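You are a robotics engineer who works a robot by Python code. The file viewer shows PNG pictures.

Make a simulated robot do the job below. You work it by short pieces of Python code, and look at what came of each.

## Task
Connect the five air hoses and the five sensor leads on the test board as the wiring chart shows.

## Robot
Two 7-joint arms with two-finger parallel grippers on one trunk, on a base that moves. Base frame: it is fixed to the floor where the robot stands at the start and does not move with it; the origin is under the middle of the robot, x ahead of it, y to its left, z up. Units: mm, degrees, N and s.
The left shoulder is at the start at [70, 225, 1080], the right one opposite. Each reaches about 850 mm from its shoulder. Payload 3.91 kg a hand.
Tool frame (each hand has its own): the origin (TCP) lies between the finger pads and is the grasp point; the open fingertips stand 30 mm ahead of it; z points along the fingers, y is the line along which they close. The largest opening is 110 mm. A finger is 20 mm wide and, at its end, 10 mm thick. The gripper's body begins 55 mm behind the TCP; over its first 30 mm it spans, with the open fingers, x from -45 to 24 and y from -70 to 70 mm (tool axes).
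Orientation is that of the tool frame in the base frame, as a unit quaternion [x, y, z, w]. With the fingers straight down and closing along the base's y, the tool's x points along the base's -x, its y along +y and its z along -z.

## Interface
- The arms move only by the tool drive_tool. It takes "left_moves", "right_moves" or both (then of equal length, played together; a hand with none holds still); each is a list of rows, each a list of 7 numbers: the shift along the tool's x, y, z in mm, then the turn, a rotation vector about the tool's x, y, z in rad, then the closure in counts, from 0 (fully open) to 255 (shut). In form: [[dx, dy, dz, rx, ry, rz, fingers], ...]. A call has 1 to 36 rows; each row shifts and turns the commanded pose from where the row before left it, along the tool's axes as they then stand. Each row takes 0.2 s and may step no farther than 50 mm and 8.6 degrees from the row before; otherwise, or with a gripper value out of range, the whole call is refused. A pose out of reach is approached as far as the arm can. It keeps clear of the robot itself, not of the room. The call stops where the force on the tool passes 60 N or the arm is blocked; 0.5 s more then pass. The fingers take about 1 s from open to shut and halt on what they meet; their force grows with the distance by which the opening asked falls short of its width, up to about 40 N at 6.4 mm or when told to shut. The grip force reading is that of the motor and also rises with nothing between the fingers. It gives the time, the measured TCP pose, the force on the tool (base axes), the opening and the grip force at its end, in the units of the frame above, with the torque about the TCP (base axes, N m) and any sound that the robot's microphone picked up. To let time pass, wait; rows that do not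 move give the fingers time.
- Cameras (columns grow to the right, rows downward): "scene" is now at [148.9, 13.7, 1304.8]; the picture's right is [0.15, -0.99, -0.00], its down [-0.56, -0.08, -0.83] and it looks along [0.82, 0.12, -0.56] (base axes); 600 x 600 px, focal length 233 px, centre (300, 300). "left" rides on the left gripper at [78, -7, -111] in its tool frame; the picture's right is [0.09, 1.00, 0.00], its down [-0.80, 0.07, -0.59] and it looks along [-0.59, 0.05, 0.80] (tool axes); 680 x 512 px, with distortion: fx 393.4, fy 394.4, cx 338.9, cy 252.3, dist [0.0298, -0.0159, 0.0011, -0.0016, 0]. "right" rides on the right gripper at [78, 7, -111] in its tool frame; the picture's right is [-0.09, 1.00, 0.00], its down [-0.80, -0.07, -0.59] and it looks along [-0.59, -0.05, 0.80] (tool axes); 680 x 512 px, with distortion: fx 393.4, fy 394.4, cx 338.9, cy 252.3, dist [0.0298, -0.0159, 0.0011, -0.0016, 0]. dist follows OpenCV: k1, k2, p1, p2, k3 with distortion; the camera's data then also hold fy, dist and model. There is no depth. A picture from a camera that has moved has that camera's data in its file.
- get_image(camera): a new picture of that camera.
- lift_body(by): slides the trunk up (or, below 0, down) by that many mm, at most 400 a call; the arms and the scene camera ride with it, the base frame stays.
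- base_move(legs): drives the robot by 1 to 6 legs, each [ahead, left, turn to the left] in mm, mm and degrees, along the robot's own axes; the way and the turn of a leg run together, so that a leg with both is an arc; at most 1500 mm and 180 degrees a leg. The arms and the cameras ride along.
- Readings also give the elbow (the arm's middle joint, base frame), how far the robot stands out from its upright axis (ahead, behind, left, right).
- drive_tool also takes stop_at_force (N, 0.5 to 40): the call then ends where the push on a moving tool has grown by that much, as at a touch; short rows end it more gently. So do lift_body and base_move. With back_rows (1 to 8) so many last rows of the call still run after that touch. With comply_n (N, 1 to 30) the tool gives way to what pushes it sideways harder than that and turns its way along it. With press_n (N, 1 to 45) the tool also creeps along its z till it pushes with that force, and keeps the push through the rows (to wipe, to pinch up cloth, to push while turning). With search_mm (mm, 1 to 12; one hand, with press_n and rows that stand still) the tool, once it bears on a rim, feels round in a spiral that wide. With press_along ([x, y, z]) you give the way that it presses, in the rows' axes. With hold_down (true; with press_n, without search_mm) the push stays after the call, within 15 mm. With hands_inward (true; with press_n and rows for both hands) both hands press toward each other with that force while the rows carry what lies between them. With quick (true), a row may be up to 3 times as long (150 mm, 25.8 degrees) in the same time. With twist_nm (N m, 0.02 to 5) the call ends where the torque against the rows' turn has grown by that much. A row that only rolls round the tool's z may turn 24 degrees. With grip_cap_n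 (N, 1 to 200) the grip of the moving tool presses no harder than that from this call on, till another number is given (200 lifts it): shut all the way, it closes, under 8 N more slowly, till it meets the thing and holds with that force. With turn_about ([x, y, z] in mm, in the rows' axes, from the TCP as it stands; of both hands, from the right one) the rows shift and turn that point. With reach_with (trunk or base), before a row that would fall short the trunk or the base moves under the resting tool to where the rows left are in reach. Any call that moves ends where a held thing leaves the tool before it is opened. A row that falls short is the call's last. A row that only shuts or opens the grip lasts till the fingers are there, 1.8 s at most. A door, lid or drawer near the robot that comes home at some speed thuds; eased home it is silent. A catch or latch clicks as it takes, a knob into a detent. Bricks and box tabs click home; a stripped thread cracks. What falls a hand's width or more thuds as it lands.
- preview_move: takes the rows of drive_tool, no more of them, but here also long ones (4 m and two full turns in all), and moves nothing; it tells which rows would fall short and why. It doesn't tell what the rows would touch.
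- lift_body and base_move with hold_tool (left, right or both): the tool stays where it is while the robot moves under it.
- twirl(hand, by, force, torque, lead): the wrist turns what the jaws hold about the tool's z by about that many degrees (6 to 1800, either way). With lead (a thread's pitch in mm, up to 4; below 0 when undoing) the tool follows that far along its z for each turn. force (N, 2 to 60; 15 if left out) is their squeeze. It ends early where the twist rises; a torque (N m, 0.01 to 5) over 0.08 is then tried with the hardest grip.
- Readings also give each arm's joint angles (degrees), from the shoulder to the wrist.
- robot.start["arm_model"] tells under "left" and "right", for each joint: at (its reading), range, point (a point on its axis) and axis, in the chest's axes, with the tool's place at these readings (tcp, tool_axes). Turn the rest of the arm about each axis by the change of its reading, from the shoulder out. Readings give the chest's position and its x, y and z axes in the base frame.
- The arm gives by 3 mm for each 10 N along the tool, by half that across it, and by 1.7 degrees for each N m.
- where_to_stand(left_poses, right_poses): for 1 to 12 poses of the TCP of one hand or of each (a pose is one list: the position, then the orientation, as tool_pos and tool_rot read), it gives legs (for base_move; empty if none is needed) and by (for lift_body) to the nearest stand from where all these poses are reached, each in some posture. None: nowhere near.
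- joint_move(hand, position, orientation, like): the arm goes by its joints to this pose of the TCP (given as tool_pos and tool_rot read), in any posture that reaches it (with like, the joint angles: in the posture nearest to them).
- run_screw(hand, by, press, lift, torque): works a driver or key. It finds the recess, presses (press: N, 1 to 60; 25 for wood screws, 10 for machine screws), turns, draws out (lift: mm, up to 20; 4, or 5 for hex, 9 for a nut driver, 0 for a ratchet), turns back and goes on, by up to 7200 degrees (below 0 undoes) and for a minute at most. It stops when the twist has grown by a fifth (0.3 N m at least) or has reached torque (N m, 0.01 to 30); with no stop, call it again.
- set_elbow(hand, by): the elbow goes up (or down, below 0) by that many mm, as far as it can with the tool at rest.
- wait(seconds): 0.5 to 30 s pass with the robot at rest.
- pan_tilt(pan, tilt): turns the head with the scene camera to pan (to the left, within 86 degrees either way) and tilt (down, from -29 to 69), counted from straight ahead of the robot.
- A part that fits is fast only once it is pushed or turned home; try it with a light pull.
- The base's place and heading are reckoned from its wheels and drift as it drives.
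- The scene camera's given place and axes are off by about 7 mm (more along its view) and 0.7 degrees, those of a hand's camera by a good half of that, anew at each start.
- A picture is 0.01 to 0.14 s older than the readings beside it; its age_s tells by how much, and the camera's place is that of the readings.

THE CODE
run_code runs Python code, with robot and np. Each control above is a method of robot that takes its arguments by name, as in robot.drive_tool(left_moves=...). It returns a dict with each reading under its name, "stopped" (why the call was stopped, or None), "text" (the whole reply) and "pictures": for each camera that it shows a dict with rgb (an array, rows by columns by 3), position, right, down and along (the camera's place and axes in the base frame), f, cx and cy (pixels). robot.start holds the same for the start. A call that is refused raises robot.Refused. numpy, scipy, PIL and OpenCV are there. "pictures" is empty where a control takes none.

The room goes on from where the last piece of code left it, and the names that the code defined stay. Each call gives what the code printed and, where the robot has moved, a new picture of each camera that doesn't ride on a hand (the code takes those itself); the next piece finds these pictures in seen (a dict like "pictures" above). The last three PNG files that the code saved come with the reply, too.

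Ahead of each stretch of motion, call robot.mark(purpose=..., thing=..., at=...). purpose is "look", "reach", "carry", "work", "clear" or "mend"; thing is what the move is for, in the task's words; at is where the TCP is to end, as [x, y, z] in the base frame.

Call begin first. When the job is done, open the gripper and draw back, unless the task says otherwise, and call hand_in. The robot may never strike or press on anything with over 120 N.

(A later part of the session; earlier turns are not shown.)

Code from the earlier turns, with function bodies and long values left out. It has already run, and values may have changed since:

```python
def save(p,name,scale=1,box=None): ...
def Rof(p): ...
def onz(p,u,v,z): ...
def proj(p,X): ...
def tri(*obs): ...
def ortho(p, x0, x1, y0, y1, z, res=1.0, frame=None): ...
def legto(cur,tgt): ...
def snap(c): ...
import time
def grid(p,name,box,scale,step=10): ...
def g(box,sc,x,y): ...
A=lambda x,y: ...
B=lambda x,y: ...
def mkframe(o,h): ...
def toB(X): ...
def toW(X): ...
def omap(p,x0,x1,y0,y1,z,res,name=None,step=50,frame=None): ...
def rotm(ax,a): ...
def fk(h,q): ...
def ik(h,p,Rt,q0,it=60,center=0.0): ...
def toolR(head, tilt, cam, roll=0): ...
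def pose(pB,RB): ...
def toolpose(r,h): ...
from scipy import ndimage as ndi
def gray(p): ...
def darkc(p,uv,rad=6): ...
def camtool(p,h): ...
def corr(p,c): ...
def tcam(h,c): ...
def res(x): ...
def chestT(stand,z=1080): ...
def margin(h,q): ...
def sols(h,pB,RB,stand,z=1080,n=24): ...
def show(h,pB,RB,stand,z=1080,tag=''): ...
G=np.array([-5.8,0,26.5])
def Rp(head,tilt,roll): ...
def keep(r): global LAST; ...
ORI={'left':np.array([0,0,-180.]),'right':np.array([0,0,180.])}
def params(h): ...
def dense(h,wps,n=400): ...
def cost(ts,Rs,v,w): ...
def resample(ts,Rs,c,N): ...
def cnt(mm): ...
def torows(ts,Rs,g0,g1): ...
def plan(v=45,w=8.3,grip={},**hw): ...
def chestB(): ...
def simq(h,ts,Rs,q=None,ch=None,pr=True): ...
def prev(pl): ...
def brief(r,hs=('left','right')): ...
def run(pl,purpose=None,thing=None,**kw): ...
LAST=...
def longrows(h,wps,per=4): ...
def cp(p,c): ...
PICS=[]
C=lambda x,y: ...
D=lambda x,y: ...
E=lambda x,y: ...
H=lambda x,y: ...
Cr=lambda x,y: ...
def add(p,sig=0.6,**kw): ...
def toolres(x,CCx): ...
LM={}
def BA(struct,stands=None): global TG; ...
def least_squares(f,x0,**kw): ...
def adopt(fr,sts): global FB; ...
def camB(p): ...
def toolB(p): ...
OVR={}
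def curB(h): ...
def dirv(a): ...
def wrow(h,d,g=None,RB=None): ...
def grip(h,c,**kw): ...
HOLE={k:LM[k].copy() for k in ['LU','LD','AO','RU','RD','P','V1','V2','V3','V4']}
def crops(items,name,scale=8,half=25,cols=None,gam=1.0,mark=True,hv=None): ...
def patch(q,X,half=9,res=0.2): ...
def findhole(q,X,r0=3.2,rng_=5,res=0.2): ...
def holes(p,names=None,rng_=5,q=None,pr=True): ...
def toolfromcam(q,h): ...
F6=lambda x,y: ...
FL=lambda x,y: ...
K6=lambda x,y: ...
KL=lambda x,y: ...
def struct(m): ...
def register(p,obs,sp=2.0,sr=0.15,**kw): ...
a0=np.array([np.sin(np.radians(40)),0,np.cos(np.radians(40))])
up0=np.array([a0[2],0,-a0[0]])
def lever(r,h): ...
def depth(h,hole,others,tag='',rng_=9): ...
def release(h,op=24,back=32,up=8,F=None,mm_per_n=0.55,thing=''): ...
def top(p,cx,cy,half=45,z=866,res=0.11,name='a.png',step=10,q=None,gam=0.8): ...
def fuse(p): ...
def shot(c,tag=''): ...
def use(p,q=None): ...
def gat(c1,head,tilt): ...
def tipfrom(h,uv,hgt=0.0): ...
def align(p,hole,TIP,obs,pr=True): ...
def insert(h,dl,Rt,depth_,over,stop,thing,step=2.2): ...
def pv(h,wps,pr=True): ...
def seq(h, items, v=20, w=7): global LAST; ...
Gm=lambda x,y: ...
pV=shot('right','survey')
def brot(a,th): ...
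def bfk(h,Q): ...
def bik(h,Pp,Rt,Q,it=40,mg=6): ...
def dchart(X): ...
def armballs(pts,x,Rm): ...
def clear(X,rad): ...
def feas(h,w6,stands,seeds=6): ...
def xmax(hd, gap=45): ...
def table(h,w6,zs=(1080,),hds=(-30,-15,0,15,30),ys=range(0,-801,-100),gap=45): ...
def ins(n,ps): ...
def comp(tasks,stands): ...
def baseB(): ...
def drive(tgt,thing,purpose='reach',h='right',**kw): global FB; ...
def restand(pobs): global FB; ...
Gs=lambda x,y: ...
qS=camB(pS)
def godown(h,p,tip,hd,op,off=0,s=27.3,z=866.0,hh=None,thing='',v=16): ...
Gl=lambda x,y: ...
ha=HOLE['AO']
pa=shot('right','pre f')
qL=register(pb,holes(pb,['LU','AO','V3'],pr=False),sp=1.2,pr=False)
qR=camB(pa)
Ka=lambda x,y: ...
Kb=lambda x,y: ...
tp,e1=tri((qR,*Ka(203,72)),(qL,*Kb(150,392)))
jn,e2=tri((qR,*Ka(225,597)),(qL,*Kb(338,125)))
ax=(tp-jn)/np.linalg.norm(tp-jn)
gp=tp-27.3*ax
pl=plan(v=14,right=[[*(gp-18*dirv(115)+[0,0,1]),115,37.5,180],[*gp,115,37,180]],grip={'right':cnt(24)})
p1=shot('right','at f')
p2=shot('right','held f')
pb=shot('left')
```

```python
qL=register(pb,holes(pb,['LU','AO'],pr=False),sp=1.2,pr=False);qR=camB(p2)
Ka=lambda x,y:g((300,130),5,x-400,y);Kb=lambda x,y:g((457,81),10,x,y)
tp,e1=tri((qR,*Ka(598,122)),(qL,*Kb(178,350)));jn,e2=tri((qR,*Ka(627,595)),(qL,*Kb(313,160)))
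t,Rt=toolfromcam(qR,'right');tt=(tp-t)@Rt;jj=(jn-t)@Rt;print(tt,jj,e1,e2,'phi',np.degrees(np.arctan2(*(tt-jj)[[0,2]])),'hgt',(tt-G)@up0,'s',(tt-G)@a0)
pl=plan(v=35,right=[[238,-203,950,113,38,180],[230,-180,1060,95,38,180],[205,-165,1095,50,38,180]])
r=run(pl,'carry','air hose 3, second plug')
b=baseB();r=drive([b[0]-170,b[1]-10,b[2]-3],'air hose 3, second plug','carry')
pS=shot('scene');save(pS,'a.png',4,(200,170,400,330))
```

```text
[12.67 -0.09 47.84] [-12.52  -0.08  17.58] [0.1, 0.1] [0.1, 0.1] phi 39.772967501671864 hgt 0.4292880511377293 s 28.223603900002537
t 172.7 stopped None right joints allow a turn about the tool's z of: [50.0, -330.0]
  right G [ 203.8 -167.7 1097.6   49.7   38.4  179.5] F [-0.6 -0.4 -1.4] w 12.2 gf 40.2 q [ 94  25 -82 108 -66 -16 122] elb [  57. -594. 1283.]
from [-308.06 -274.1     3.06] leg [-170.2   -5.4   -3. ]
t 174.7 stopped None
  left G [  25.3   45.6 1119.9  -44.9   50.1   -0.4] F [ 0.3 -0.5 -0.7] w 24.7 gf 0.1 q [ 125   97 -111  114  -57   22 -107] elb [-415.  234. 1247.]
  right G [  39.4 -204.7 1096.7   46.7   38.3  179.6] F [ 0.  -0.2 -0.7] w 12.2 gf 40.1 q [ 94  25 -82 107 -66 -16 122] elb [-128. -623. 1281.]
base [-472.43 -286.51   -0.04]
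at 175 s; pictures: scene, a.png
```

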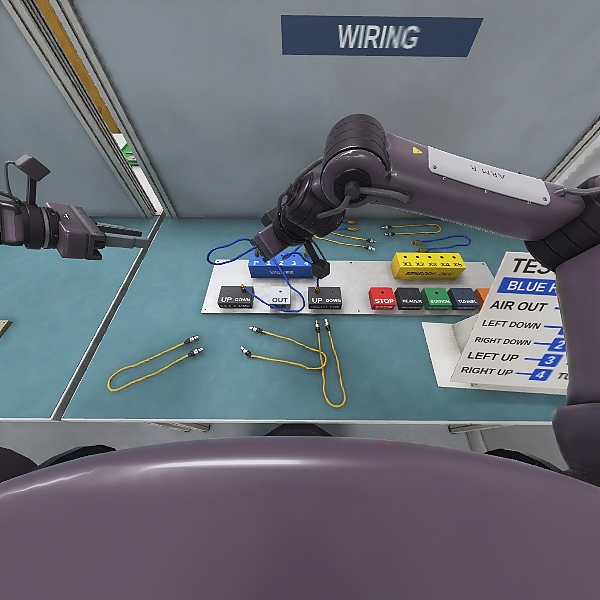

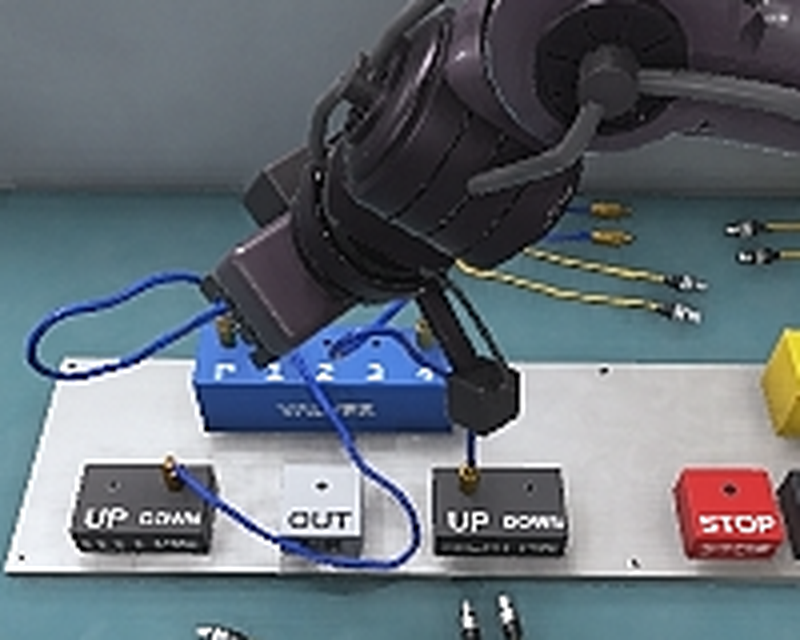

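```python
pl=plan(v=32,right=[[5,-188,1060,25,40,180],[8,-200,970,18,40,180],[ha[0],ha[1],ha[2]+37,18,40,180]])
rr=robot.preview_move(right_moves=pl['right']['rows'])['text'];print(rr)
if 'every row' in rr:
    r=run(pl,'carry','air hose 3, second plug')
    pa=shot('right','hover AO');save(pa,'a.png',1.5,(0,0,680,320))
    crops([(pa,(340,205))],'b.png',5,40,gam=0.7,mark=False,hv=80)
    o=holes(pa,['AO','LU','V2','V3'],rng_=10)
```

```text
every row is in reach
t 177.4 stopped None right joints allow a turn about the tool's z of: [200.0, -190.0]
  right G [  55.9 -229.1  936.4   18.2   40.   180.2] F [ 0.5 -0.3  0.2] w 12.2 gf 40.2 q [  87   16 -105  102  -56  -42  149] elb [-113. -577. 1243.]
AO [2.5 1.6] 0.86 0.66 | LU [1.8 3.2] 0.28 0.80 | V2 [5.6 5.2] 0.02 0.31 | V3 [6.5 1.6] 0.15 0.61 |
at 177 s; pictures: scene, a.png, b.png
```

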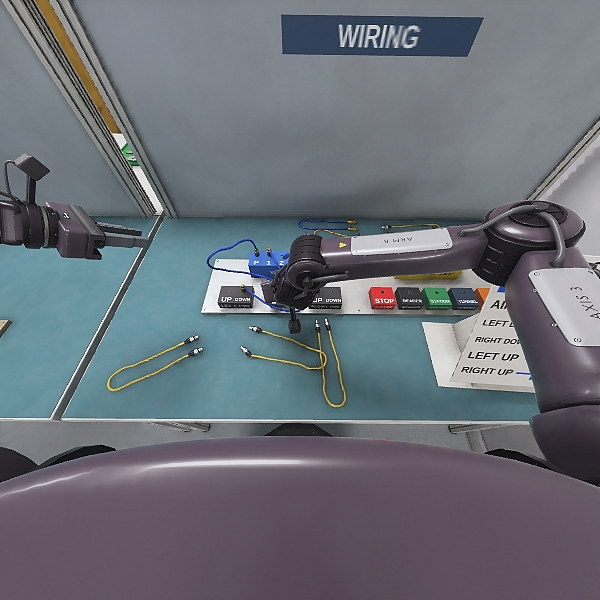

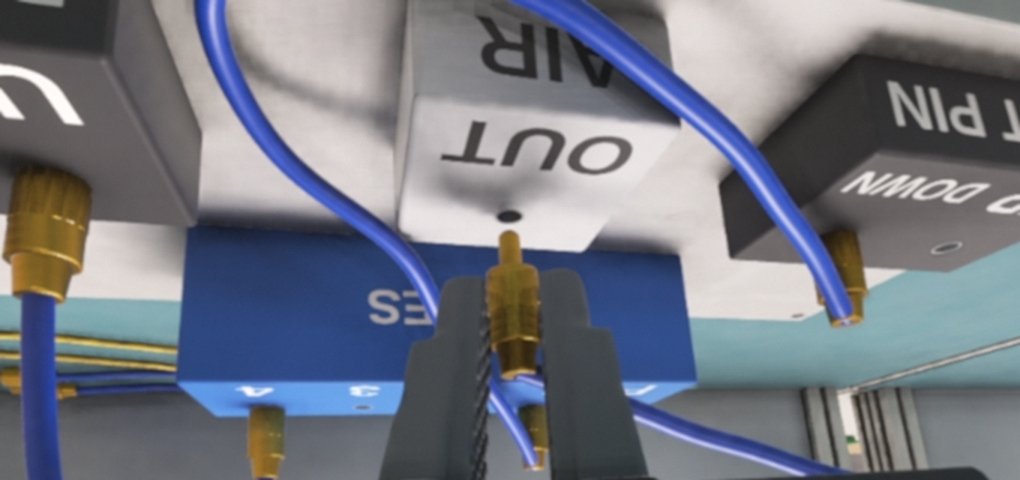

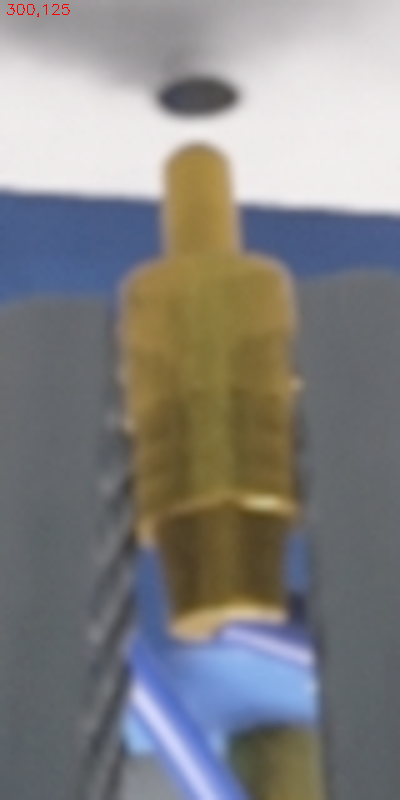

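```python
pb=shot('left');ob=holes(pb,['LU','V2','V3','RD'],rng_=8)
o['V3']=darkc(pa,H(363,408),3);print(o)
restand([(pa,o),(pb,ob)])
TIP,s_=tipfrom('right',(339.3,153.8),0.2);print(TIP,s_)
dl,t,Rt=align(pa,'AO',TIP,o)
```

```text
LU [-3.8 -6.8] 0.05 0.18 | V2 [ 1.6 -1.2] 0.46 0.75 | RD [ 1.1 -1.8] 0.25 0.71 | 
{'AO': array([339.07, 144.06]), 'LU': array([630.62, 164.78]), 'V3': (np.float64(241.43027678005495), np.float64(271.3424889076696))}
stand shift [0.18 0.53 0.15] cost 2.2 [-0.4 -0.8  0.1 -0.1  0.  -0.  -0.3  0.4  0.5  0.1  0.   0. ]
base [-473.22 -285.82   -0.19]
[12.59  0.12 48.1 ] 28.36781968916928
reg shift [ 0.04 -0.31 -0.75] [-0.08  0.05 -0.06] res [ 0.   0.1  0.   0.  -0.1 -0.1]
delta [ 1.8   0.68 -5.37] axis [-0.  0. -1.]
at 177 s; pictures: none, as the robot has not moved
```

```python
r=insert('right',dl,Rt,12,9,22,'air hose 3 into AIR OUT',step=2.6)
pb,t,Rt=depth('right','AO',['LU','V3'],rng_=6);save(pb,'a.png',2.5,(240,110,440,280))
```

```text
t 180.2 stopped None right joints allow a turn about the tool's z of: [190.0, -350.0] heard: snap
  right G [  56.7 -229.9  918.4   18.2   40.9  180.4] F [-3.3 -2.5 11.9] w 12.2 gf 39.9 q [  85   15 -107  100  -51  -44  146] elb [-116. -574. 1233.]
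G-hole [-0.37 -0.37 16.06]
at 180 s; pictures: scene, a.png
```

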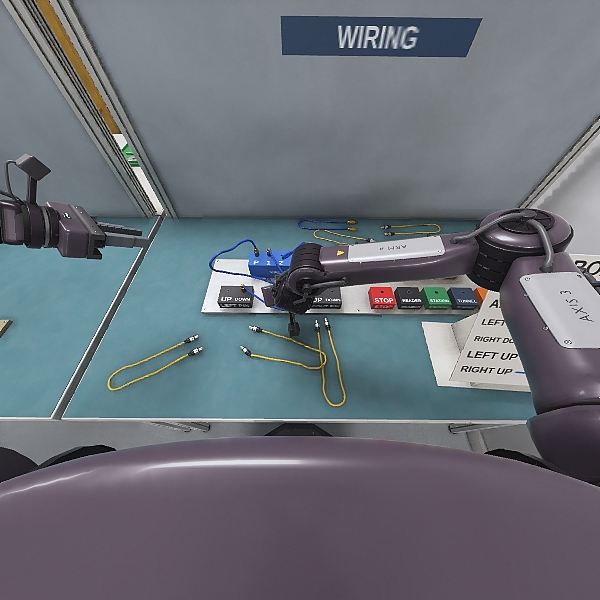

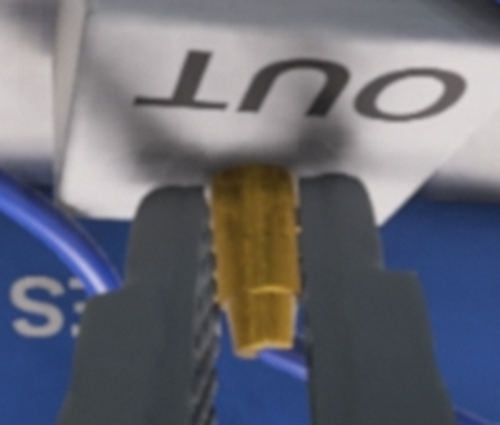

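```python
r=release('right',op=22,back=55,up=22,thing='air hose 3, second plug')
def chk(h,pl_,ch=None,q=None):
    lg=simq(h,pl_['ts'],pl_['Rs'],q=q,ch=ch,pr=False)
    X,rad=armballs(np.array([l[2] for l in lg]),pl_['ts'],pl_['Rs'].as_matrix());c=clear(X,rad)
    print(h,'min clear %.0f at row %d of %d'%(c.min(),c.argmin(),len(c)),'ik err %.0f'%max(l[1] for l in lg),'margin %.0f'%min(margin(h,l[0]) for l in lg),'end q',lg[-1][0].round(0),'elb',lg[-1][2][3].round(0));return lg
pl=plan(right=[[-35,-300,1010,30,40,180],[-15,-410,1150,55,45,100],[29,-486,1200,72,50,0]]);chk('right',pl['right']);prev(pl)
```

```text
t 182.0 stopped None right joints allow a turn about the tool's z of: [210.0, -210.0]
  right G [   6.6 -246.   941.2   17.8   40.1  179.8] F [-0.2 -0.1  0.5] w 22.5 gf 0.0 q [  86   18 -103  112  -64  -48  158] elb [-118. -588. 1243.]
right min clear 32 at row 0 of 30 ik err 0 margin 7 end q [ 109.   73.  -88.  105.  -62.   38. -111.] elb [-309. -792. 1302.]
29 rows; every row is in reach
at 182 s; pictures: scene
```

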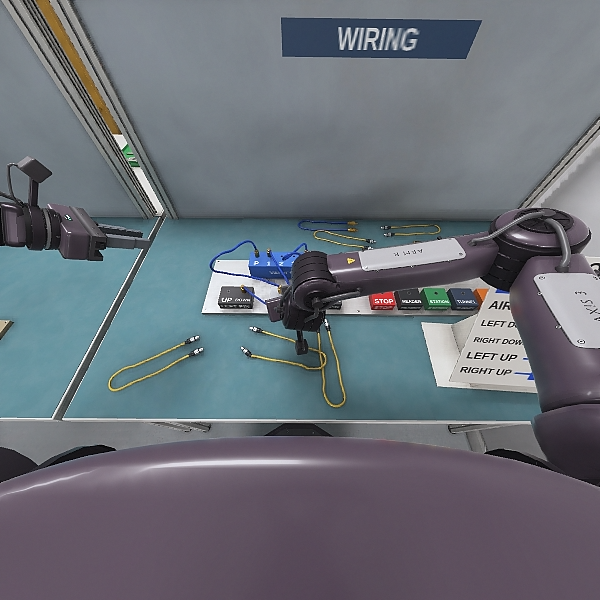

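```python
r=run(pl,'clear','air hose 3, second plug')
def chain(h,wps,stand,q=None,start=None,pr=False):
    # simulate waypoints from another stand; the hand starts where it rides to
    ch=chestT(stand[:3],stand[3]);q=np.array(LAST[h+'_joint angles']) if q is None else q
    x,Rm,_,_=fk(h,q);sv=dict(OVR);so=ORI[h].copy();OVR[h]=(LAST,ch[0]@x+ch[1],ch[0]@Rm)
    ORI[h]=so+[stand[2]-baseB()[2],0,0] if start is None else np.array(start,float)
    ts,Rs=dense(h,wps,300);c=cost(ts,Rs,45,8.3);ts,Rs=resample(ts,Rs,c,int(c[-1]/1.5)+2);OVR.clear();OVR.update(sv);ORI[h]=so
    lg=simq(h,ts,Rs,q=q,ch=ch,pr=pr);X,rad=armballs(np.array([l[2] for l in lg]),ts,Rs.as_matrix());c=clear(X,rad)
    e=np.array([l[1] for l in lg]);Qs=np.array([l[0] for l in lg])
    print(stand,'clear %.0f'%c.min(),'err %.0f'%e.max(),'at',(ts[e.argmax()]).round(0) if e.max()>2 else '','qmin',Qs.min(0).round(0),'qmax',Qs.max(0).round(0));return lg
hl=HOLE['LU'];h3=HOLE['V3']
W1=[[340,-400,1000,-80,50,0],[375,-484,866,-86,50,0],[365,-470,930,-85,50,0],[290,-250,1030,-80,45,-90],[150,-60,1070,-70,40,-180],[hl[0],hl[1],hl[2]+16,-60,40,-180],[40,-50,1060,-60,40,-180],[280,-150,1040,-60,45,-80],[290,-300,866,-50,50,0],[285,-290,960,-60,50,-20],[230,-240,1020,-110,42,-150],[h3[0],h3[1],h3[2]+16,-125,40,-180]]
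for st in [(-300,-400,-12,1260),(-305,-400,-18,1260),(-305,-350,-18,1260),(-310,-450,-18,1260),(-305,-400,-15,1200)]: lg=chain('left',W1,st)
```

```text
t 188.9 stopped None right joints allow a turn about the tool's z of: [280.0, -60.0]
  right G [  28.6 -486.  1198.5   72.1   50.2    0.3] F [0.2 0.8 0.5] w 22.5 gf 0.0 q [ 118   74  -98  106  -58   40 -109] elb [-319. -793. 1308.]
(-300, -400, -12, 1260) clear 10 err 0 at  qmin [  55.   22. -114.   47.  -82.   -3. -113.] qmax [122. 137. -71. 128. -16.  41.  41.]
(-305, -400, -18, 1260) clear 12 err 0 at  qmin [  55.   35. -116.   58.  -80.   -2. -112.] qmax [122. 146. -74. 129. -10.  42.  42.]
(-305, -350, -18, 1260) clear 12 err 36 at [  32.  -39. 1036.] qmin [  67.   27. -114.   53.  -77.   -8. -110.] qmax [122. 144. -82. 137.  -9.  38.  47.]
(-310, -450, -18, 1260) clear 13 err 0 at  qmin [  46.   41. -117.   60.  -82.    5. -115.] qmax [122. 143. -65. 117. -11.  48.  31.]
(-305, -400, -15, 1200) clear 13 err 0 at  qmin [  41.   34. -112.   62.  -82.   -4. -111.] qmax [122. 143. -48. 130. -21.  49.  45.]
at 189 s; pictures: scene
```

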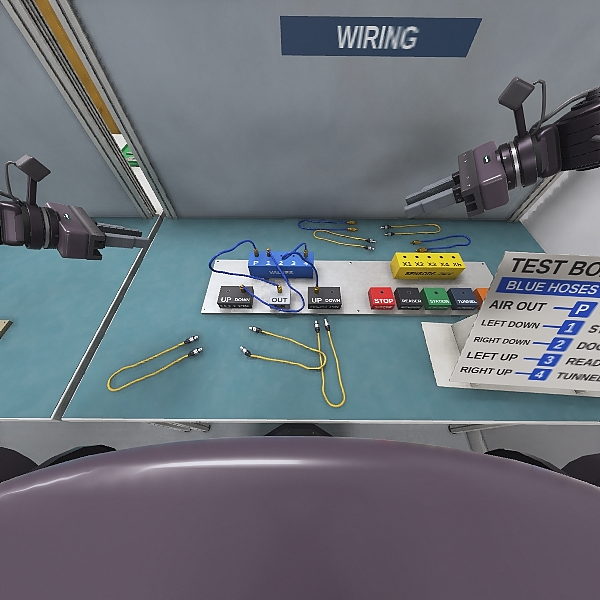

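```python
r=drive([-305,-440,-12],'air hose 4 (at the back wall)',h='left')
pS=shot('scene');pa=shot('left','B1');pb=shot('right','B1')
save(pa,'a.png',1.2,(0,0,680,330));save(pb,'b.png',1.2,(0,0,680,330))
oa=holes(pa,['V2','V3','RD','STOP'],rng_=10);ob=holes(pb,['V2','V3','RD'],rng_=10)
```

```text
from [-473.22 -285.82   -0.19] leg [ 184.  -135.7  -11.8]
t 191.3 stopped None
  left G [ 250.  -218.9 1118.6  -56.5   50.    -0.3] F [-0.7 -1.5 -0.9] w 24.7 gf 0.0 q [ 124   97 -110  114  -56   22 -107] elb [-142.   62. 1248.]
  right G [ 146.6 -737.3 1199.7   60.5   50.3    0.4] F [-1.1 -0.2 -0.7] w 22.5 gf 0.0 q [ 118   74  -98  107  -58   40 -109] elb [-254. -972. 1307.]
base [-307.58 -441.32  -11.99]
V3 [-8.4  8.1] 0.07 0.25 | RD [0.5 1.2] 0.47 0.81 | STOP [1.4 0.3] 0.61 0.76 | 
RD [-1.5  4.4] 0.31 0.70 |
at 191 s; pictures: scene, a.png, b.png
```

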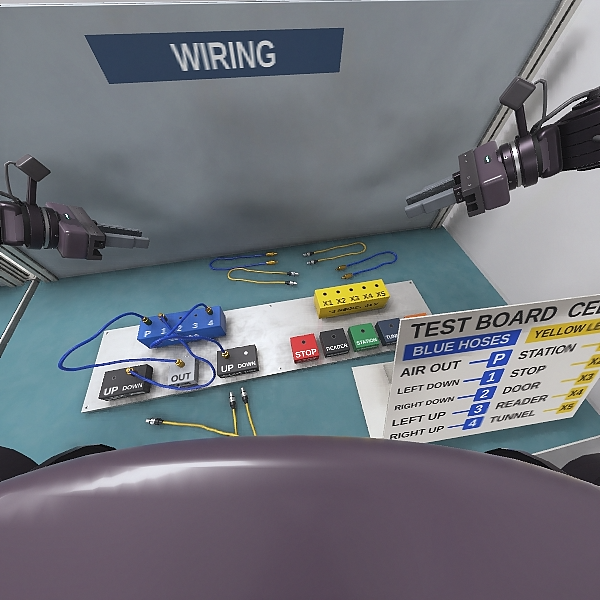

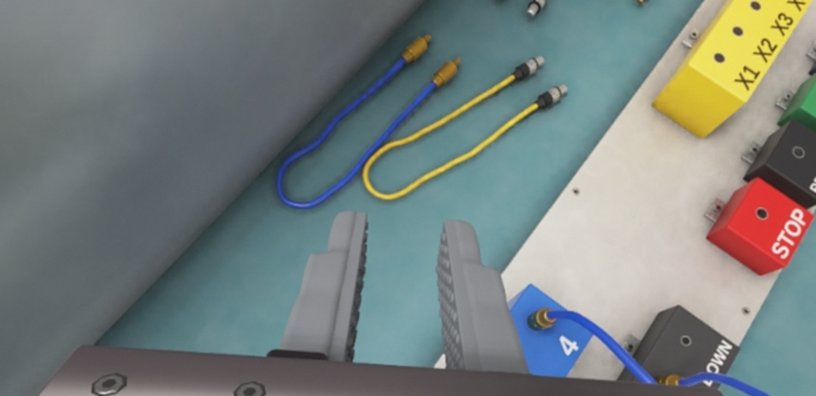

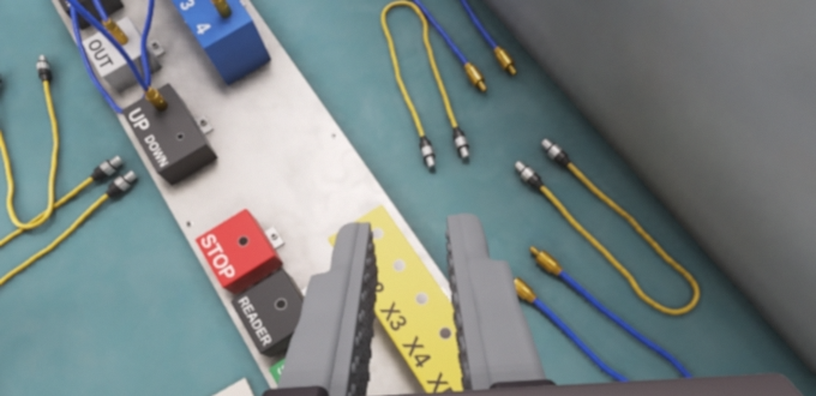

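```python
save(pS,'a.png',4,(380,295,600,445))
oa=holes(pa,['RD','STOP','READER','X1','X2','X3'],rng_=6);ob=holes(pb,['RD','STOP','READER','X4'],rng_=8);oS=holes(pS,['LU','V2','V3','RD','STOP','STATION','X1','X2','X3','X4','X5'],rng_=8)
oV=holes(pV,['X1','X2','X3','X4'],rng_=8)
```

```text
RD [0.5 1.2] 0.47 0.81 | STOP [1.4 0.3] 0.61 0.76 | READER [0.9 0.2] 0.29 0.66 | X1 [ 1.3 -0.5] 0.60 0.68 | X2 [ 1.6 -1.5] 0.58 0.68 | 
RD [-1.5  4.4] 0.31 0.70 | STOP [-0.5  3.6] 0.45 0.68 | READER [-0.7  3.6] 0.38 0.72 | X4 [-0.   2.4] 0.32 0.68 | 
LU [-0.1  4.2] 0.41 0.64 | V2 [0.2 3.1] 0.58 0.67 | V3 [0.1 2.5] 0.54 0.65 | RD [ 4.1 -2.2] 0.20 0.22 | STOP [0.1 2.2] 0.63 0.65 | STATION [0.  1.9] 0.65 0.63 | X1 [0.3 2.4] 1.21 0.61 | X2 [0.3 1.2] 1.22 0.61 | X3 [-0.2  1.9] 1.27 0.62 | X4 [-0.   1.5] 1.27 0.62 | X5 [-0.1  1.3] 1.30 0.63 | 
X1 [ 0.3 -1.5] 0.81 0.72 | X2 [ 0.5 -2.2] 0.68 0.73 | X3 [ 0.4 -1.7] 0.54 0.60 | X4 [ 0.3 -2.4] 0.66 0.73 |
at 191 s; pictures: a.png
```

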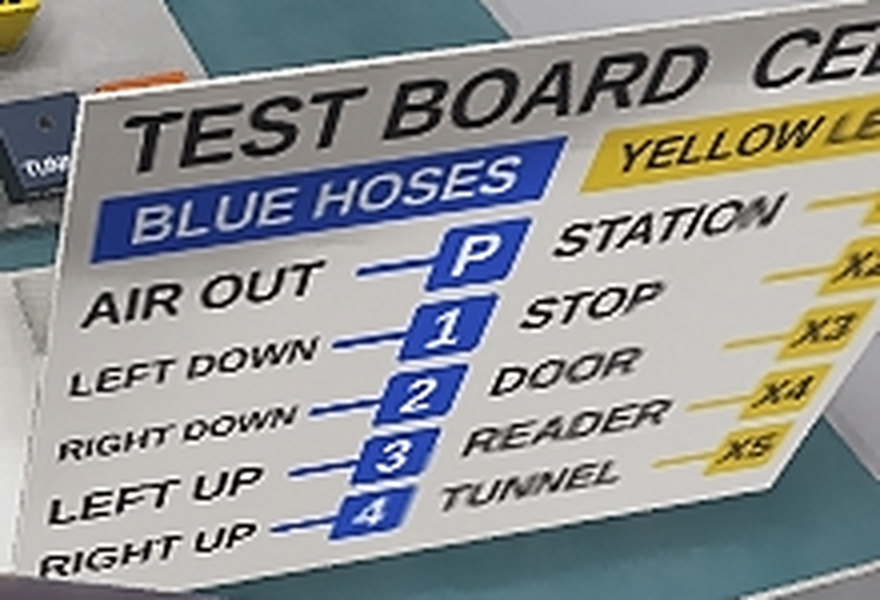

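```python
SENS=['STOP','READER','STATION','TUNNEL','DOOR'];XS=['X1','X2','X3','X4','X5']
for n in SENS+XS: LM[n]=HOLE[n].copy()
add(pa,0.4,**oa);add(pb,0.4,**ob);add(pS,0.4,**oS);add(pV,0.4,**oV)
pSA=[p for p in PICS if p['cam']=='scene' and np.allclose(camB(p)['position'],qS['position'],atol=3)][0]
add(pSA,0.4,**holes(pSA,SENS+XS+['P','V3','LU','AO'],rng_=5))
_struct2=struct
def struct(m):
    o=_struct2(m)
    for row,ref in ((SENS,'RD'),(XS,'V4')):
        for n in row: o+=[(m[n][0]-m[ref][0])/.3,(m[n][2]-m[ref][2])/.3]
        for i in range(3): o.append((m[row[i]][1]-2*m[row[i+1]][1]+m[row[i+2]][1])/.1)
    o.append(((m['X1'][1]-m['X5'][1])-(m['P'][1]-m['V4'][1]))/1.0)
    return o
t0=time.time();fr,sts=BA(struct);adopt(fr,sts);print(time.time()-t0)
for k in HOLE: HOLE[k]=LM[k].copy()
print({k:tuple(v.round(1).tolist()) for k,v in HOLE.items()},baseB())
```

```text
STOP [-0.3 -0.3] 0.67 0.65 | READER [-0.  0.] 0.16 0.35 | STATION [-0.2 -0.2] 0.41 0.66 | TUNNEL [-0.1  0.3] 0.20 0.52 | DOOR [ 0.2 -0. ] 0.55 0.64 | X1 [-0.2  0.2] 1.24 0.63 | X2 [-0.1 -0.3] 1.16 0.62 | X3 [-0.3  0.2] 1.08 0.61 | X4 [ 0.  -0.1] 1.17 0.63 | X5 [-0.  -0.2] 1.20 0.64 | P [-0.6  0.7] 0.76 0.66 | V3 [-1.   0.2] 0.61 0.63 | LU [ 4.6 -1.2] 0.17 0.22 | AO [-4.5 -3.5] 0.02 0.30 | 
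left None noise [ 1.18  0.54 -0.79  0.02 -0.07 -0.01] rms 0.29 []
right pre b noise [ 1.64  1.05 -0.36  0.05 -0.08 -0.04] rms 0.19 []
left park noise [-0.28  0.1  -0.16  0.   -0.01 -0.04] rms 0.46 []
scene None noise [ 0.03 -0.09 -0.08  0.02  0.01 -0.02] rms 0.29 []
right None noise [ 0.07 -0.4  -0.16 -0.03 -0.01  0.02] rms 0.19 []
right hover V4 noise [-0.06 -0.96 -0.17 -0.06  0.01  0.02] rms 0.38 []
left  noise [-0.17  0.   -0.24 -0.02  0.04 -0.01] rms 0.57 [('V4', array([0.9, 0.3])), ('mtfr', array([-1.8,  1.3]))]
left B1 noise [ 0.13  0.45 -0.09  0.06 -0.02 -0.03] rms 0.04 []
right B1 noise [ 0.47  0.13  0.1   0.01 -0.07 -0.03] rms 0.06 []
scene  noise [-0.05  0.01  0.09 -0.01 -0.    0.02] rms 0.07 []
right survey noise [-0.31 -0.21  0.23 -0.02  0.04 -0.  ] rms 0.07 []
scene  noise [ 0.    0.    0.01 -0.   -0.01  0.01] rms 0.06 []
cost 58.676149920066464 {'left': array([ 1.41,  1.26, -2.16, -0.34, -0.17,  0.2 ]), 'right': array([-1.72, -1.97,  8.07, -0.06, -0.05,  0.08]), 'scene': array([-0.66, -3.02,  2.11,  0.3 , -0.07,  0.51])} [ 22.9  -63.35  24.92  45.42   9.49  29.09]
3.029327392578125
{'LU': (56.6, -77.0, 902.0), 'LD': (56.6, -122.2, 902.0), 'AO': (56.7, -229.0, 902.1), 'RU': (56.5, -336.5, 902.0), 'RD': (56.7, -381.5, 902.0), 'P': (171.4, -153.6, 931.6), 'V1': (171.5, -191.4, 931.6), 'V2': (171.5, -229.2, 931.6), 'V3': (171.5, -266.9, 931.7), 'V4': (171.4, -304.7, 931.7), 'X1': (171.3, -612.1, 931.7), 'X2': (171.3, -649.9, 931.7), 'X3': (171.5, -687.7, 931.7), 'X4': (171.4, -725.5, 931.7), 'X5': (171.4, -763.2, 931.7), 'STOP': (56.7, -528.0, 902.0), 'READER': (56.7, -607.7, 902.0), 'STATION': (56.7, -687.4, 902.0), 'TUNNEL': (56.7, -767.0, 902.0), 'DOOR': (56.7, -846.7, 902.0)} [-307.23 -443.86  -11.97]
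at 191 s; pictures: none, as the robot has not moved
```

```python
pl=plan(left=[[340,-410,1000,-78,50,0],[373,-484,915,-86,50,0]],grip={'left':cnt(26)});chk('left',pl['left'])
rr=robot.preview_move(left_moves=pl['left']['rows'])['text'];print(rr)
if 'every row' in rr:
    r=run(pl,'reach','air hose 4, first plug')
    pa=shot('left','pre g');px=top(pa,385,-490,42,z=867,res=0.14)
```

```text
left min clear 12 at row 9 of 10 ik err 0 margin 28 end q [  83.   31. -112.   57.  -21.   40. -116.] elb [  95. -154. 1226.]
every row is in reach
t 194.2 stopped None left joints allow a turn about the tool's z of: [90.0, -350.0]
  left G [ 373.3 -483.1  915.7  -86.2   49.9   -0.2] F [ 0.2  0.2 -0.4] w 25.3 gf 0.1 q [  87   32 -119   60  -14   40 -110] elb [  95. -150. 1237.]
at 194 s; pictures: scene, a.png
```

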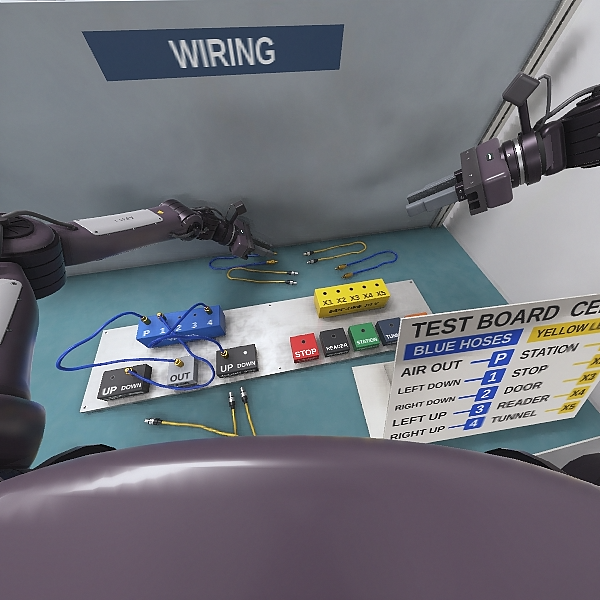

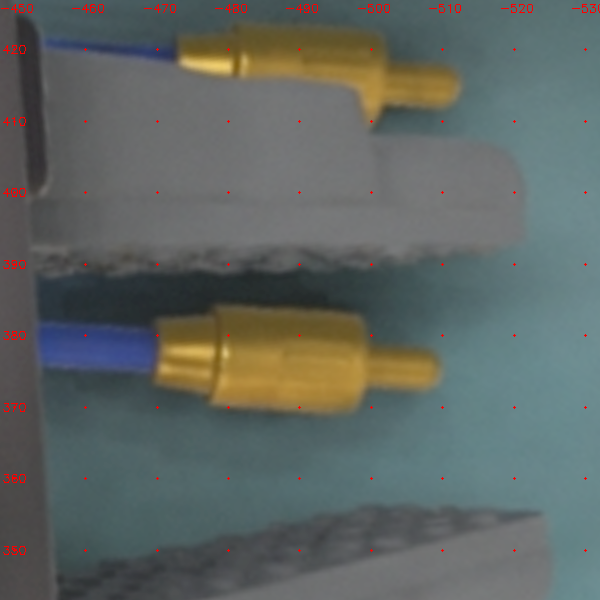

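```python
pb=godown('left',pa,(375.1,-509.7),-93.7,23,hh=-87,s=27.3,thing='air hose 4, first plug')
```

```text
t 195.5 stopped None left joints allow a turn about the tool's z of: [90.0, -340.0]
  left G [ 376.5 -481.3  865.9  -87.4   50.    -0. ] F [-0.6  0.3 -0.2] w 23.4 gf 0.1 q [  80   27 -119   49  -11   44 -112] elb [  95. -176. 1204.]
at 196 s; pictures: scene, a.png
```

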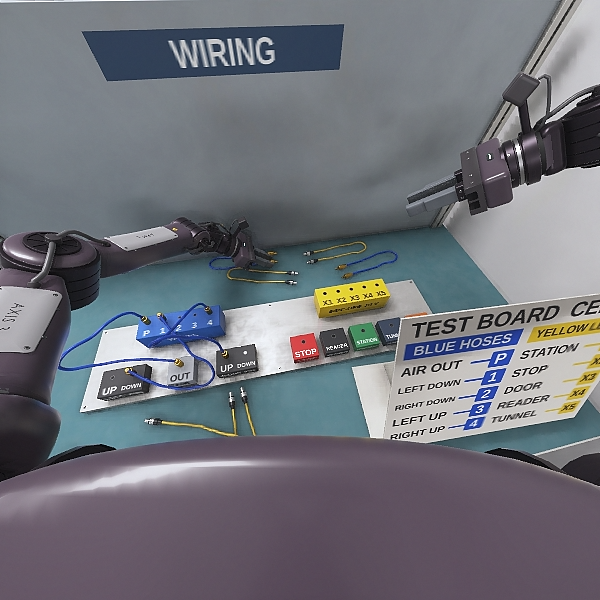

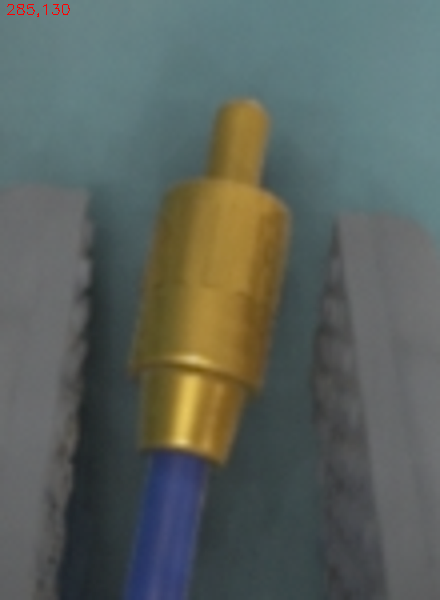

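```python
r=grip('left',255);zg=params('left')[2];pH=shot('left','held g');g0=params('left')
crops([(pH,(337,205))],'b.png',5,40,gam=0.7,mark=False,hv=80)
def bluemask(p,dil=1):
    a=np.asarray(p['rgb']).astype(float);m=(a[...,2]>a[...,1]*1.35+8)&(a[...,2]>a[...,0]*1.5)
    return ndi.binary_dilation(m,iterations=dil) if dil else m
def carve(pics,box,step=3,maskf=bluemask):
    X=np.stack(np.meshgrid(*[np.arange(a,b,step) for a,b in box],indexing='ij'),-1).reshape(-1,3).astype(float);ok=np.ones(len(X),bool)
    for p in pics:
        q=camB(p);m=maskf(p);idx=np.where(ok)[0];uv=np.atleast_2d(proj(q,X[idx])).round().astype(int)
        ins_=(uv[:,0]>=0)&(uv[:,0]<m.shape[1])&(uv[:,1]>=0)&(uv[:,1]<m.shape[0]);k=np.zeros(len(idx),bool);k[ins_]=m[uv[ins_,1],uv[ins_,0]];ok[idx]=k
    return X[ok]
pS2=shot('scene')
pOld=dict(seen['scene']) if False else None
print([ (i,p['cam'],p['tag'],camB(p)['position'].round(0)) for i,p in enumerate(PICS)][-14:])
```

```text
t 196.1 stopped None left joints allow a turn about the tool's z of: [90.0, -340.0]
  left G [ 375.1 -481.9  865.6  -86.4   50.     0.6] F [-0.3  1.2  1.8] w 12.3 gf 39.9 q [  80   27 -119   51  -10   43 -112] elb [  94. -173. 1203.]
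[(73, 'right', 'at f', array([ 291., -335.,  942.])), (74, 'right', 'held f', array([ 291., -335.,  944.])), (75, 'left', '', array([ 141.,  119., 1275.])), (76, 'scene', '', array([-342., -284., 1455.])), (77, 'right', 'hover AO', array([ -85., -269.,  984.])), (78, 'left', '', array([  -7.,   87., 1274.])), (79, 'right', '', array([ -84., -269.,  965.])), (80, 'scene', '', array([-176., -469., 1456.])), (81, 'left', 'B1', array([ 227., -174., 1274.])), (82, 'right', 'B1', array([ 127., -784., 1345.])), (83, 'left', 'pre g', array([ 377., -431., 1071.])), (84, 'left', 'low', array([ 380., -428., 1020.])), (85, 'left', 'held g', array([ 378., -428., 1021.])), (86, 'scene', '', array([-175., -470., 1452.]))]
at 196 s; pictures: scene, b.png
```

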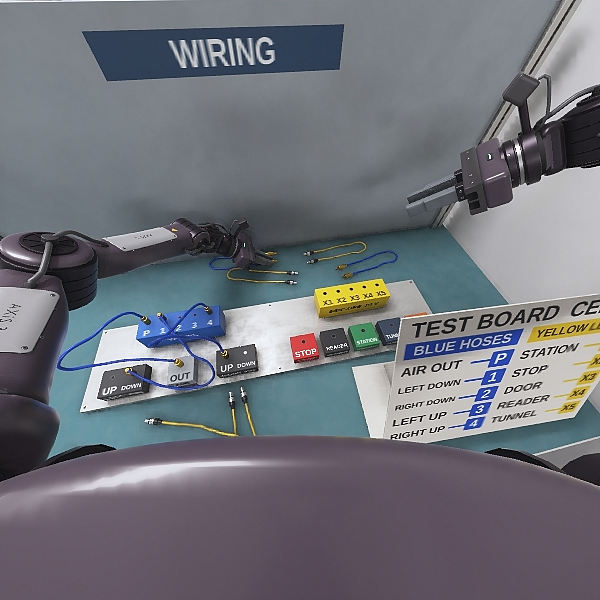

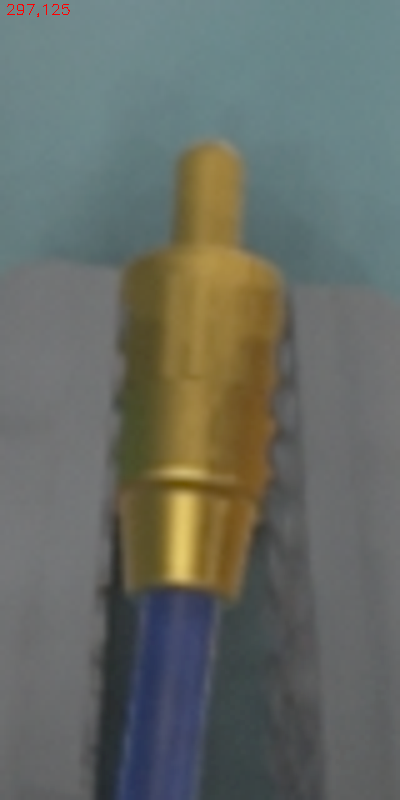

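```python
def polyl(pts,n=60):
    pts=np.array(pts,float);s=np.r_[0,np.cumsum(np.linalg.norm(np.diff(pts,axis=0),axis=1))];ss=np.linspace(0,s[-1],n)
    return np.c_[np.interp(ss,s,pts[:,0]),np.interp(ss,s,pts[:,1])]
def curve3(qa,A_,qb,B_,n=12):
    Bp=polyl(B_,120);out=[]
    for k,a in enumerate(polyl(A_,n)):
        c=k/(n-1)*119;js=[j for j in range(120) if abs(j-c)<22]
        rs=[tri((qa,*a),(qb,*Bp[j])) for j in js];i=int(np.argmin([x[1][0] for x in rs]));out.append(rs[i][0]);print(rs[i][0].round(0),rs[i][1][0],end=' ')
    print();return np.array(out)
qa=camB(PICS[76]);qb=camB(PICS[80])
c3=curve3(qa,[(255,250),(247,241),(238,242),(222,250),(210,260),(213,267),(228,271),(250,274),(268,280),(280,287)],qb,[(146,319),(135,314),(120,317),(90,338),(66,353),(59,364),(70,369),(95,366),(125,361),(150,360),(178,361)])
c1_=curve3(qa,[(304,250),(304,244),(296,251),(281,261),(290,256),(305,258),(315,270),(318,287)],qb,[(208,310),(203,305),(190,316),(162,338),(180,340),(205,339),(218,344),(224,353)],9)
```

```text
[ 176. -150.  948.] 0.0 [ 143. -142. 1014.] 0.4 [  35. -148. 1104.] 1.2 [  41. -118. 1082.] 1.2 [  57.  -81. 1044.] 0.0 [  43.  -72. 1026.] 0.2 [  41.  -95. 1012.] 0.1 [  47. -120.  996.] 0.0 [  52. -148.  985.] 0.3 [  54. -175.  970.] 0.1 [  56. -204.  949.] 0.4 [  58. -230.  921.] 1.3 
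[ 176. -299.  950.] 0.2 [  70. -286. 1060.] 0.2 [ 255. -254.  849.] 0.1 [  76. -238. 1008.] 0.3 [  48. -267. 1054.] 0.2 [  36. -293. 1062.] 0.3 [  55. -315. 1015.] 0.3 [  64. -331.  964.] 0.0 [  53. -338.  929.] 1.4
at 196 s; pictures: none, as the robot has not moved
```

```python
hl=HOLE['LU']
pl=plan(v=35,w=8.3,left=[[370,-468,915,-85,50,0],[345,-290,985,-80,49,-15],[265,-50,1000,-72,44,-95],[95,0,985,-62,40,-180],[hl[0],hl[1],hl[2]+37,-60,40,-180]]);chk('left',pl['left'])
rr=robot.preview_move(left_moves=pl['left']['rows'])['text'];print(rr,len(pl['left']['rows']))
if 'every row' in rr:
    r=run(pl,'carry','air hose 4, first plug')
    pa=shot('left','hover LU');save(pa,'a.png',1.5,(0,0,680,320))
    crops([(pa,(337,205))],'b.png',5,40,gam=0.7,mark=False,hv=80)
    o=holes(pa,['LU','RD','V2'],rng_=6)
```

```text
left min clear 9 at row 0 of 34 ik err 0 margin 13 end q [  90.  130. -108.  117.  -54.   27.   31.] elb [-314.   38. 1254.]
every row is in reach 33
t 203.1 stopped None left joints allow a turn about the tool's z of: [220.0, -150.0]
  left G [  59.8  -73.8  939.7  -60.7   39.8 -180.5] F [ 0.3 -0.8 -0.6] w 12.2 gf 39.7 q [  94  129 -110  115  -57   26   30] elb [-310.   40. 1247.]
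LU [ 0.1 -0.7] 0.41 0.75 | RD [2.6 4.3] 0.12 0.25 | V2 [5.9 5.8] 0.24 0.20 |
at 203 s; pictures: scene, a.png, b.png
```

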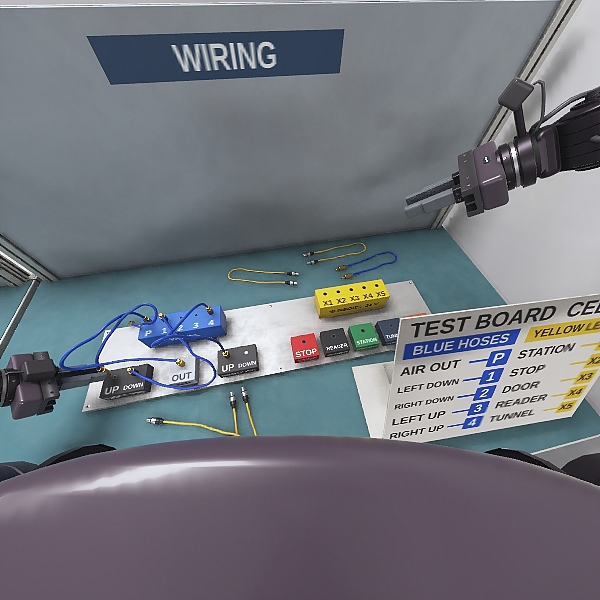

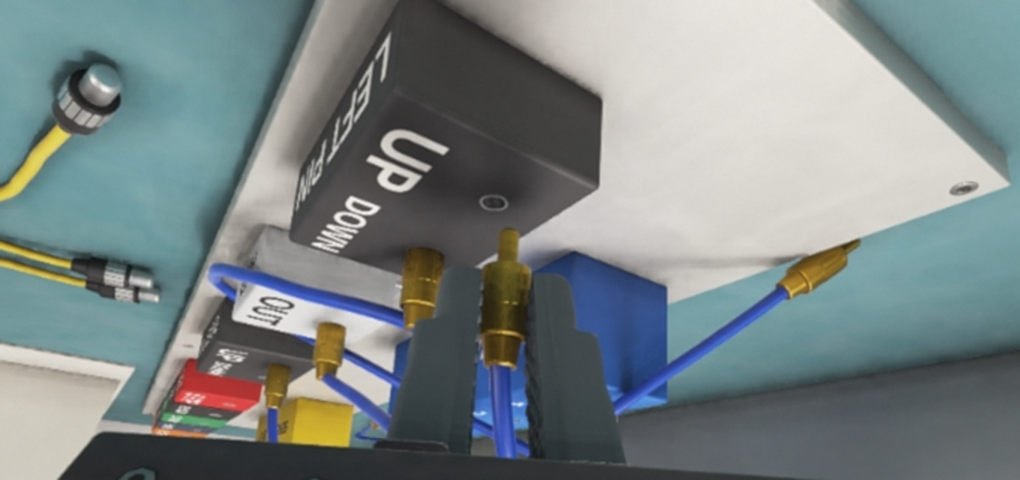

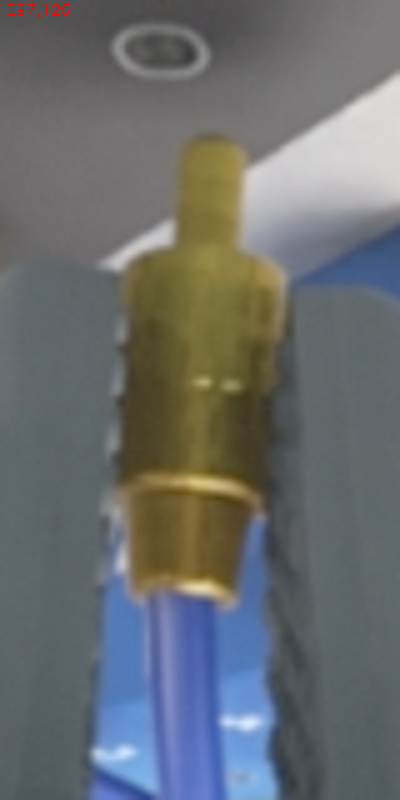

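```python
o.update(s1=H(962,187.5),tbl=H(598.5,187),tfl=H(394,91))
TIP,s_=tipfrom('left',(339.2,152.5),-0.2);print(TIP,s_,tipfrom('left',(333,243),-0.2))
dl,t,Rt=align(pa,'LU',TIP,o)
r=insert('left',dl,Rt,12,9.5,22,'air hose 4 into LEFT UP',step=2.6)
pb=shot('left','LU in');save(pb,'a.png',2,(220,100,600,290))
```

```text
[12.95  0.26 49.16] 29.4157174507155 (array([-13.11,   0.11,  18.09]), -11.140521233835887)
reg shift [-0.36  0.39  0.23] [-0.02 -0.12 -0.22] res [-0.3 -0.4  0.4 -0.  -1.   0.7  0.7 -0.1]
delta [-3.82 -3.5  -8.65] axis [-0.  0. -1.]
t 206.2 stopped None left joints allow a turn about the tool's z of: [210.0, -150.0] heard: snap
  left G [  56.4  -78.1  916.7  -60.4   40.8 -180. ] F [-1.9  1.2 18.2] w 12.3 gf 39.7 q [  96  128 -116  113  -54   25   27] elb [-310.   39. 1241.]
at 206 s; pictures: scene, a.png
```

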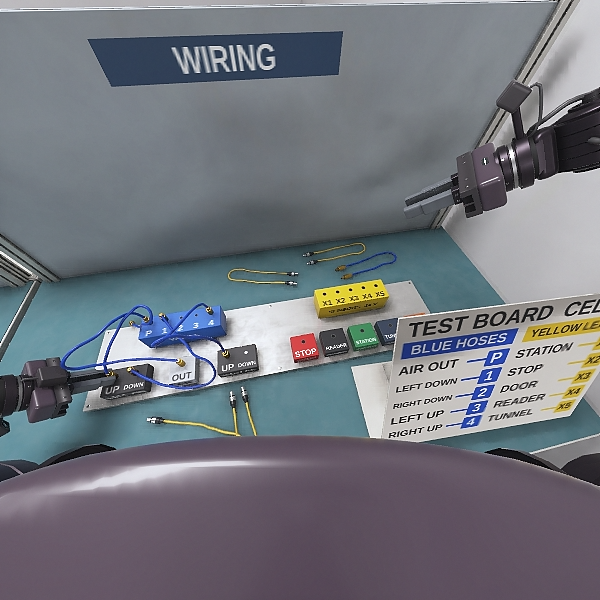

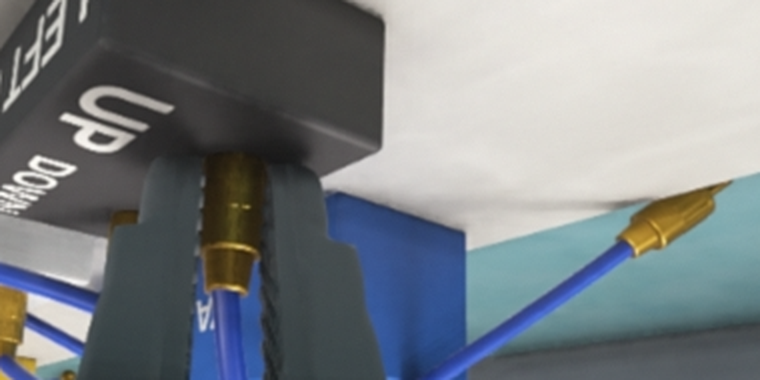

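```python
r=release('left',op=22,back=55,up=25,thing='air hose 4, first plug')
pa=shot('left','LU done');pS=shot('scene');save(pa,'a.png',1.7,(100,60,680,330));grid(pS,'b.png',(50,290,240,400),6,20)
```

```text
t 208.1 stopped None left joints allow a turn about the tool's z of: [240.0, -150.0]
  left G [  28.9  -29.6  945.6  -60.6   40.  -180.2] F [-0.3 -0.3  0.2] w 22.1 gf 0.0 q [  90  132 -107  110  -60   32   21] elb [-327.   33. 1260.]
at 208 s; pictures: scene, a.png, b.png
```

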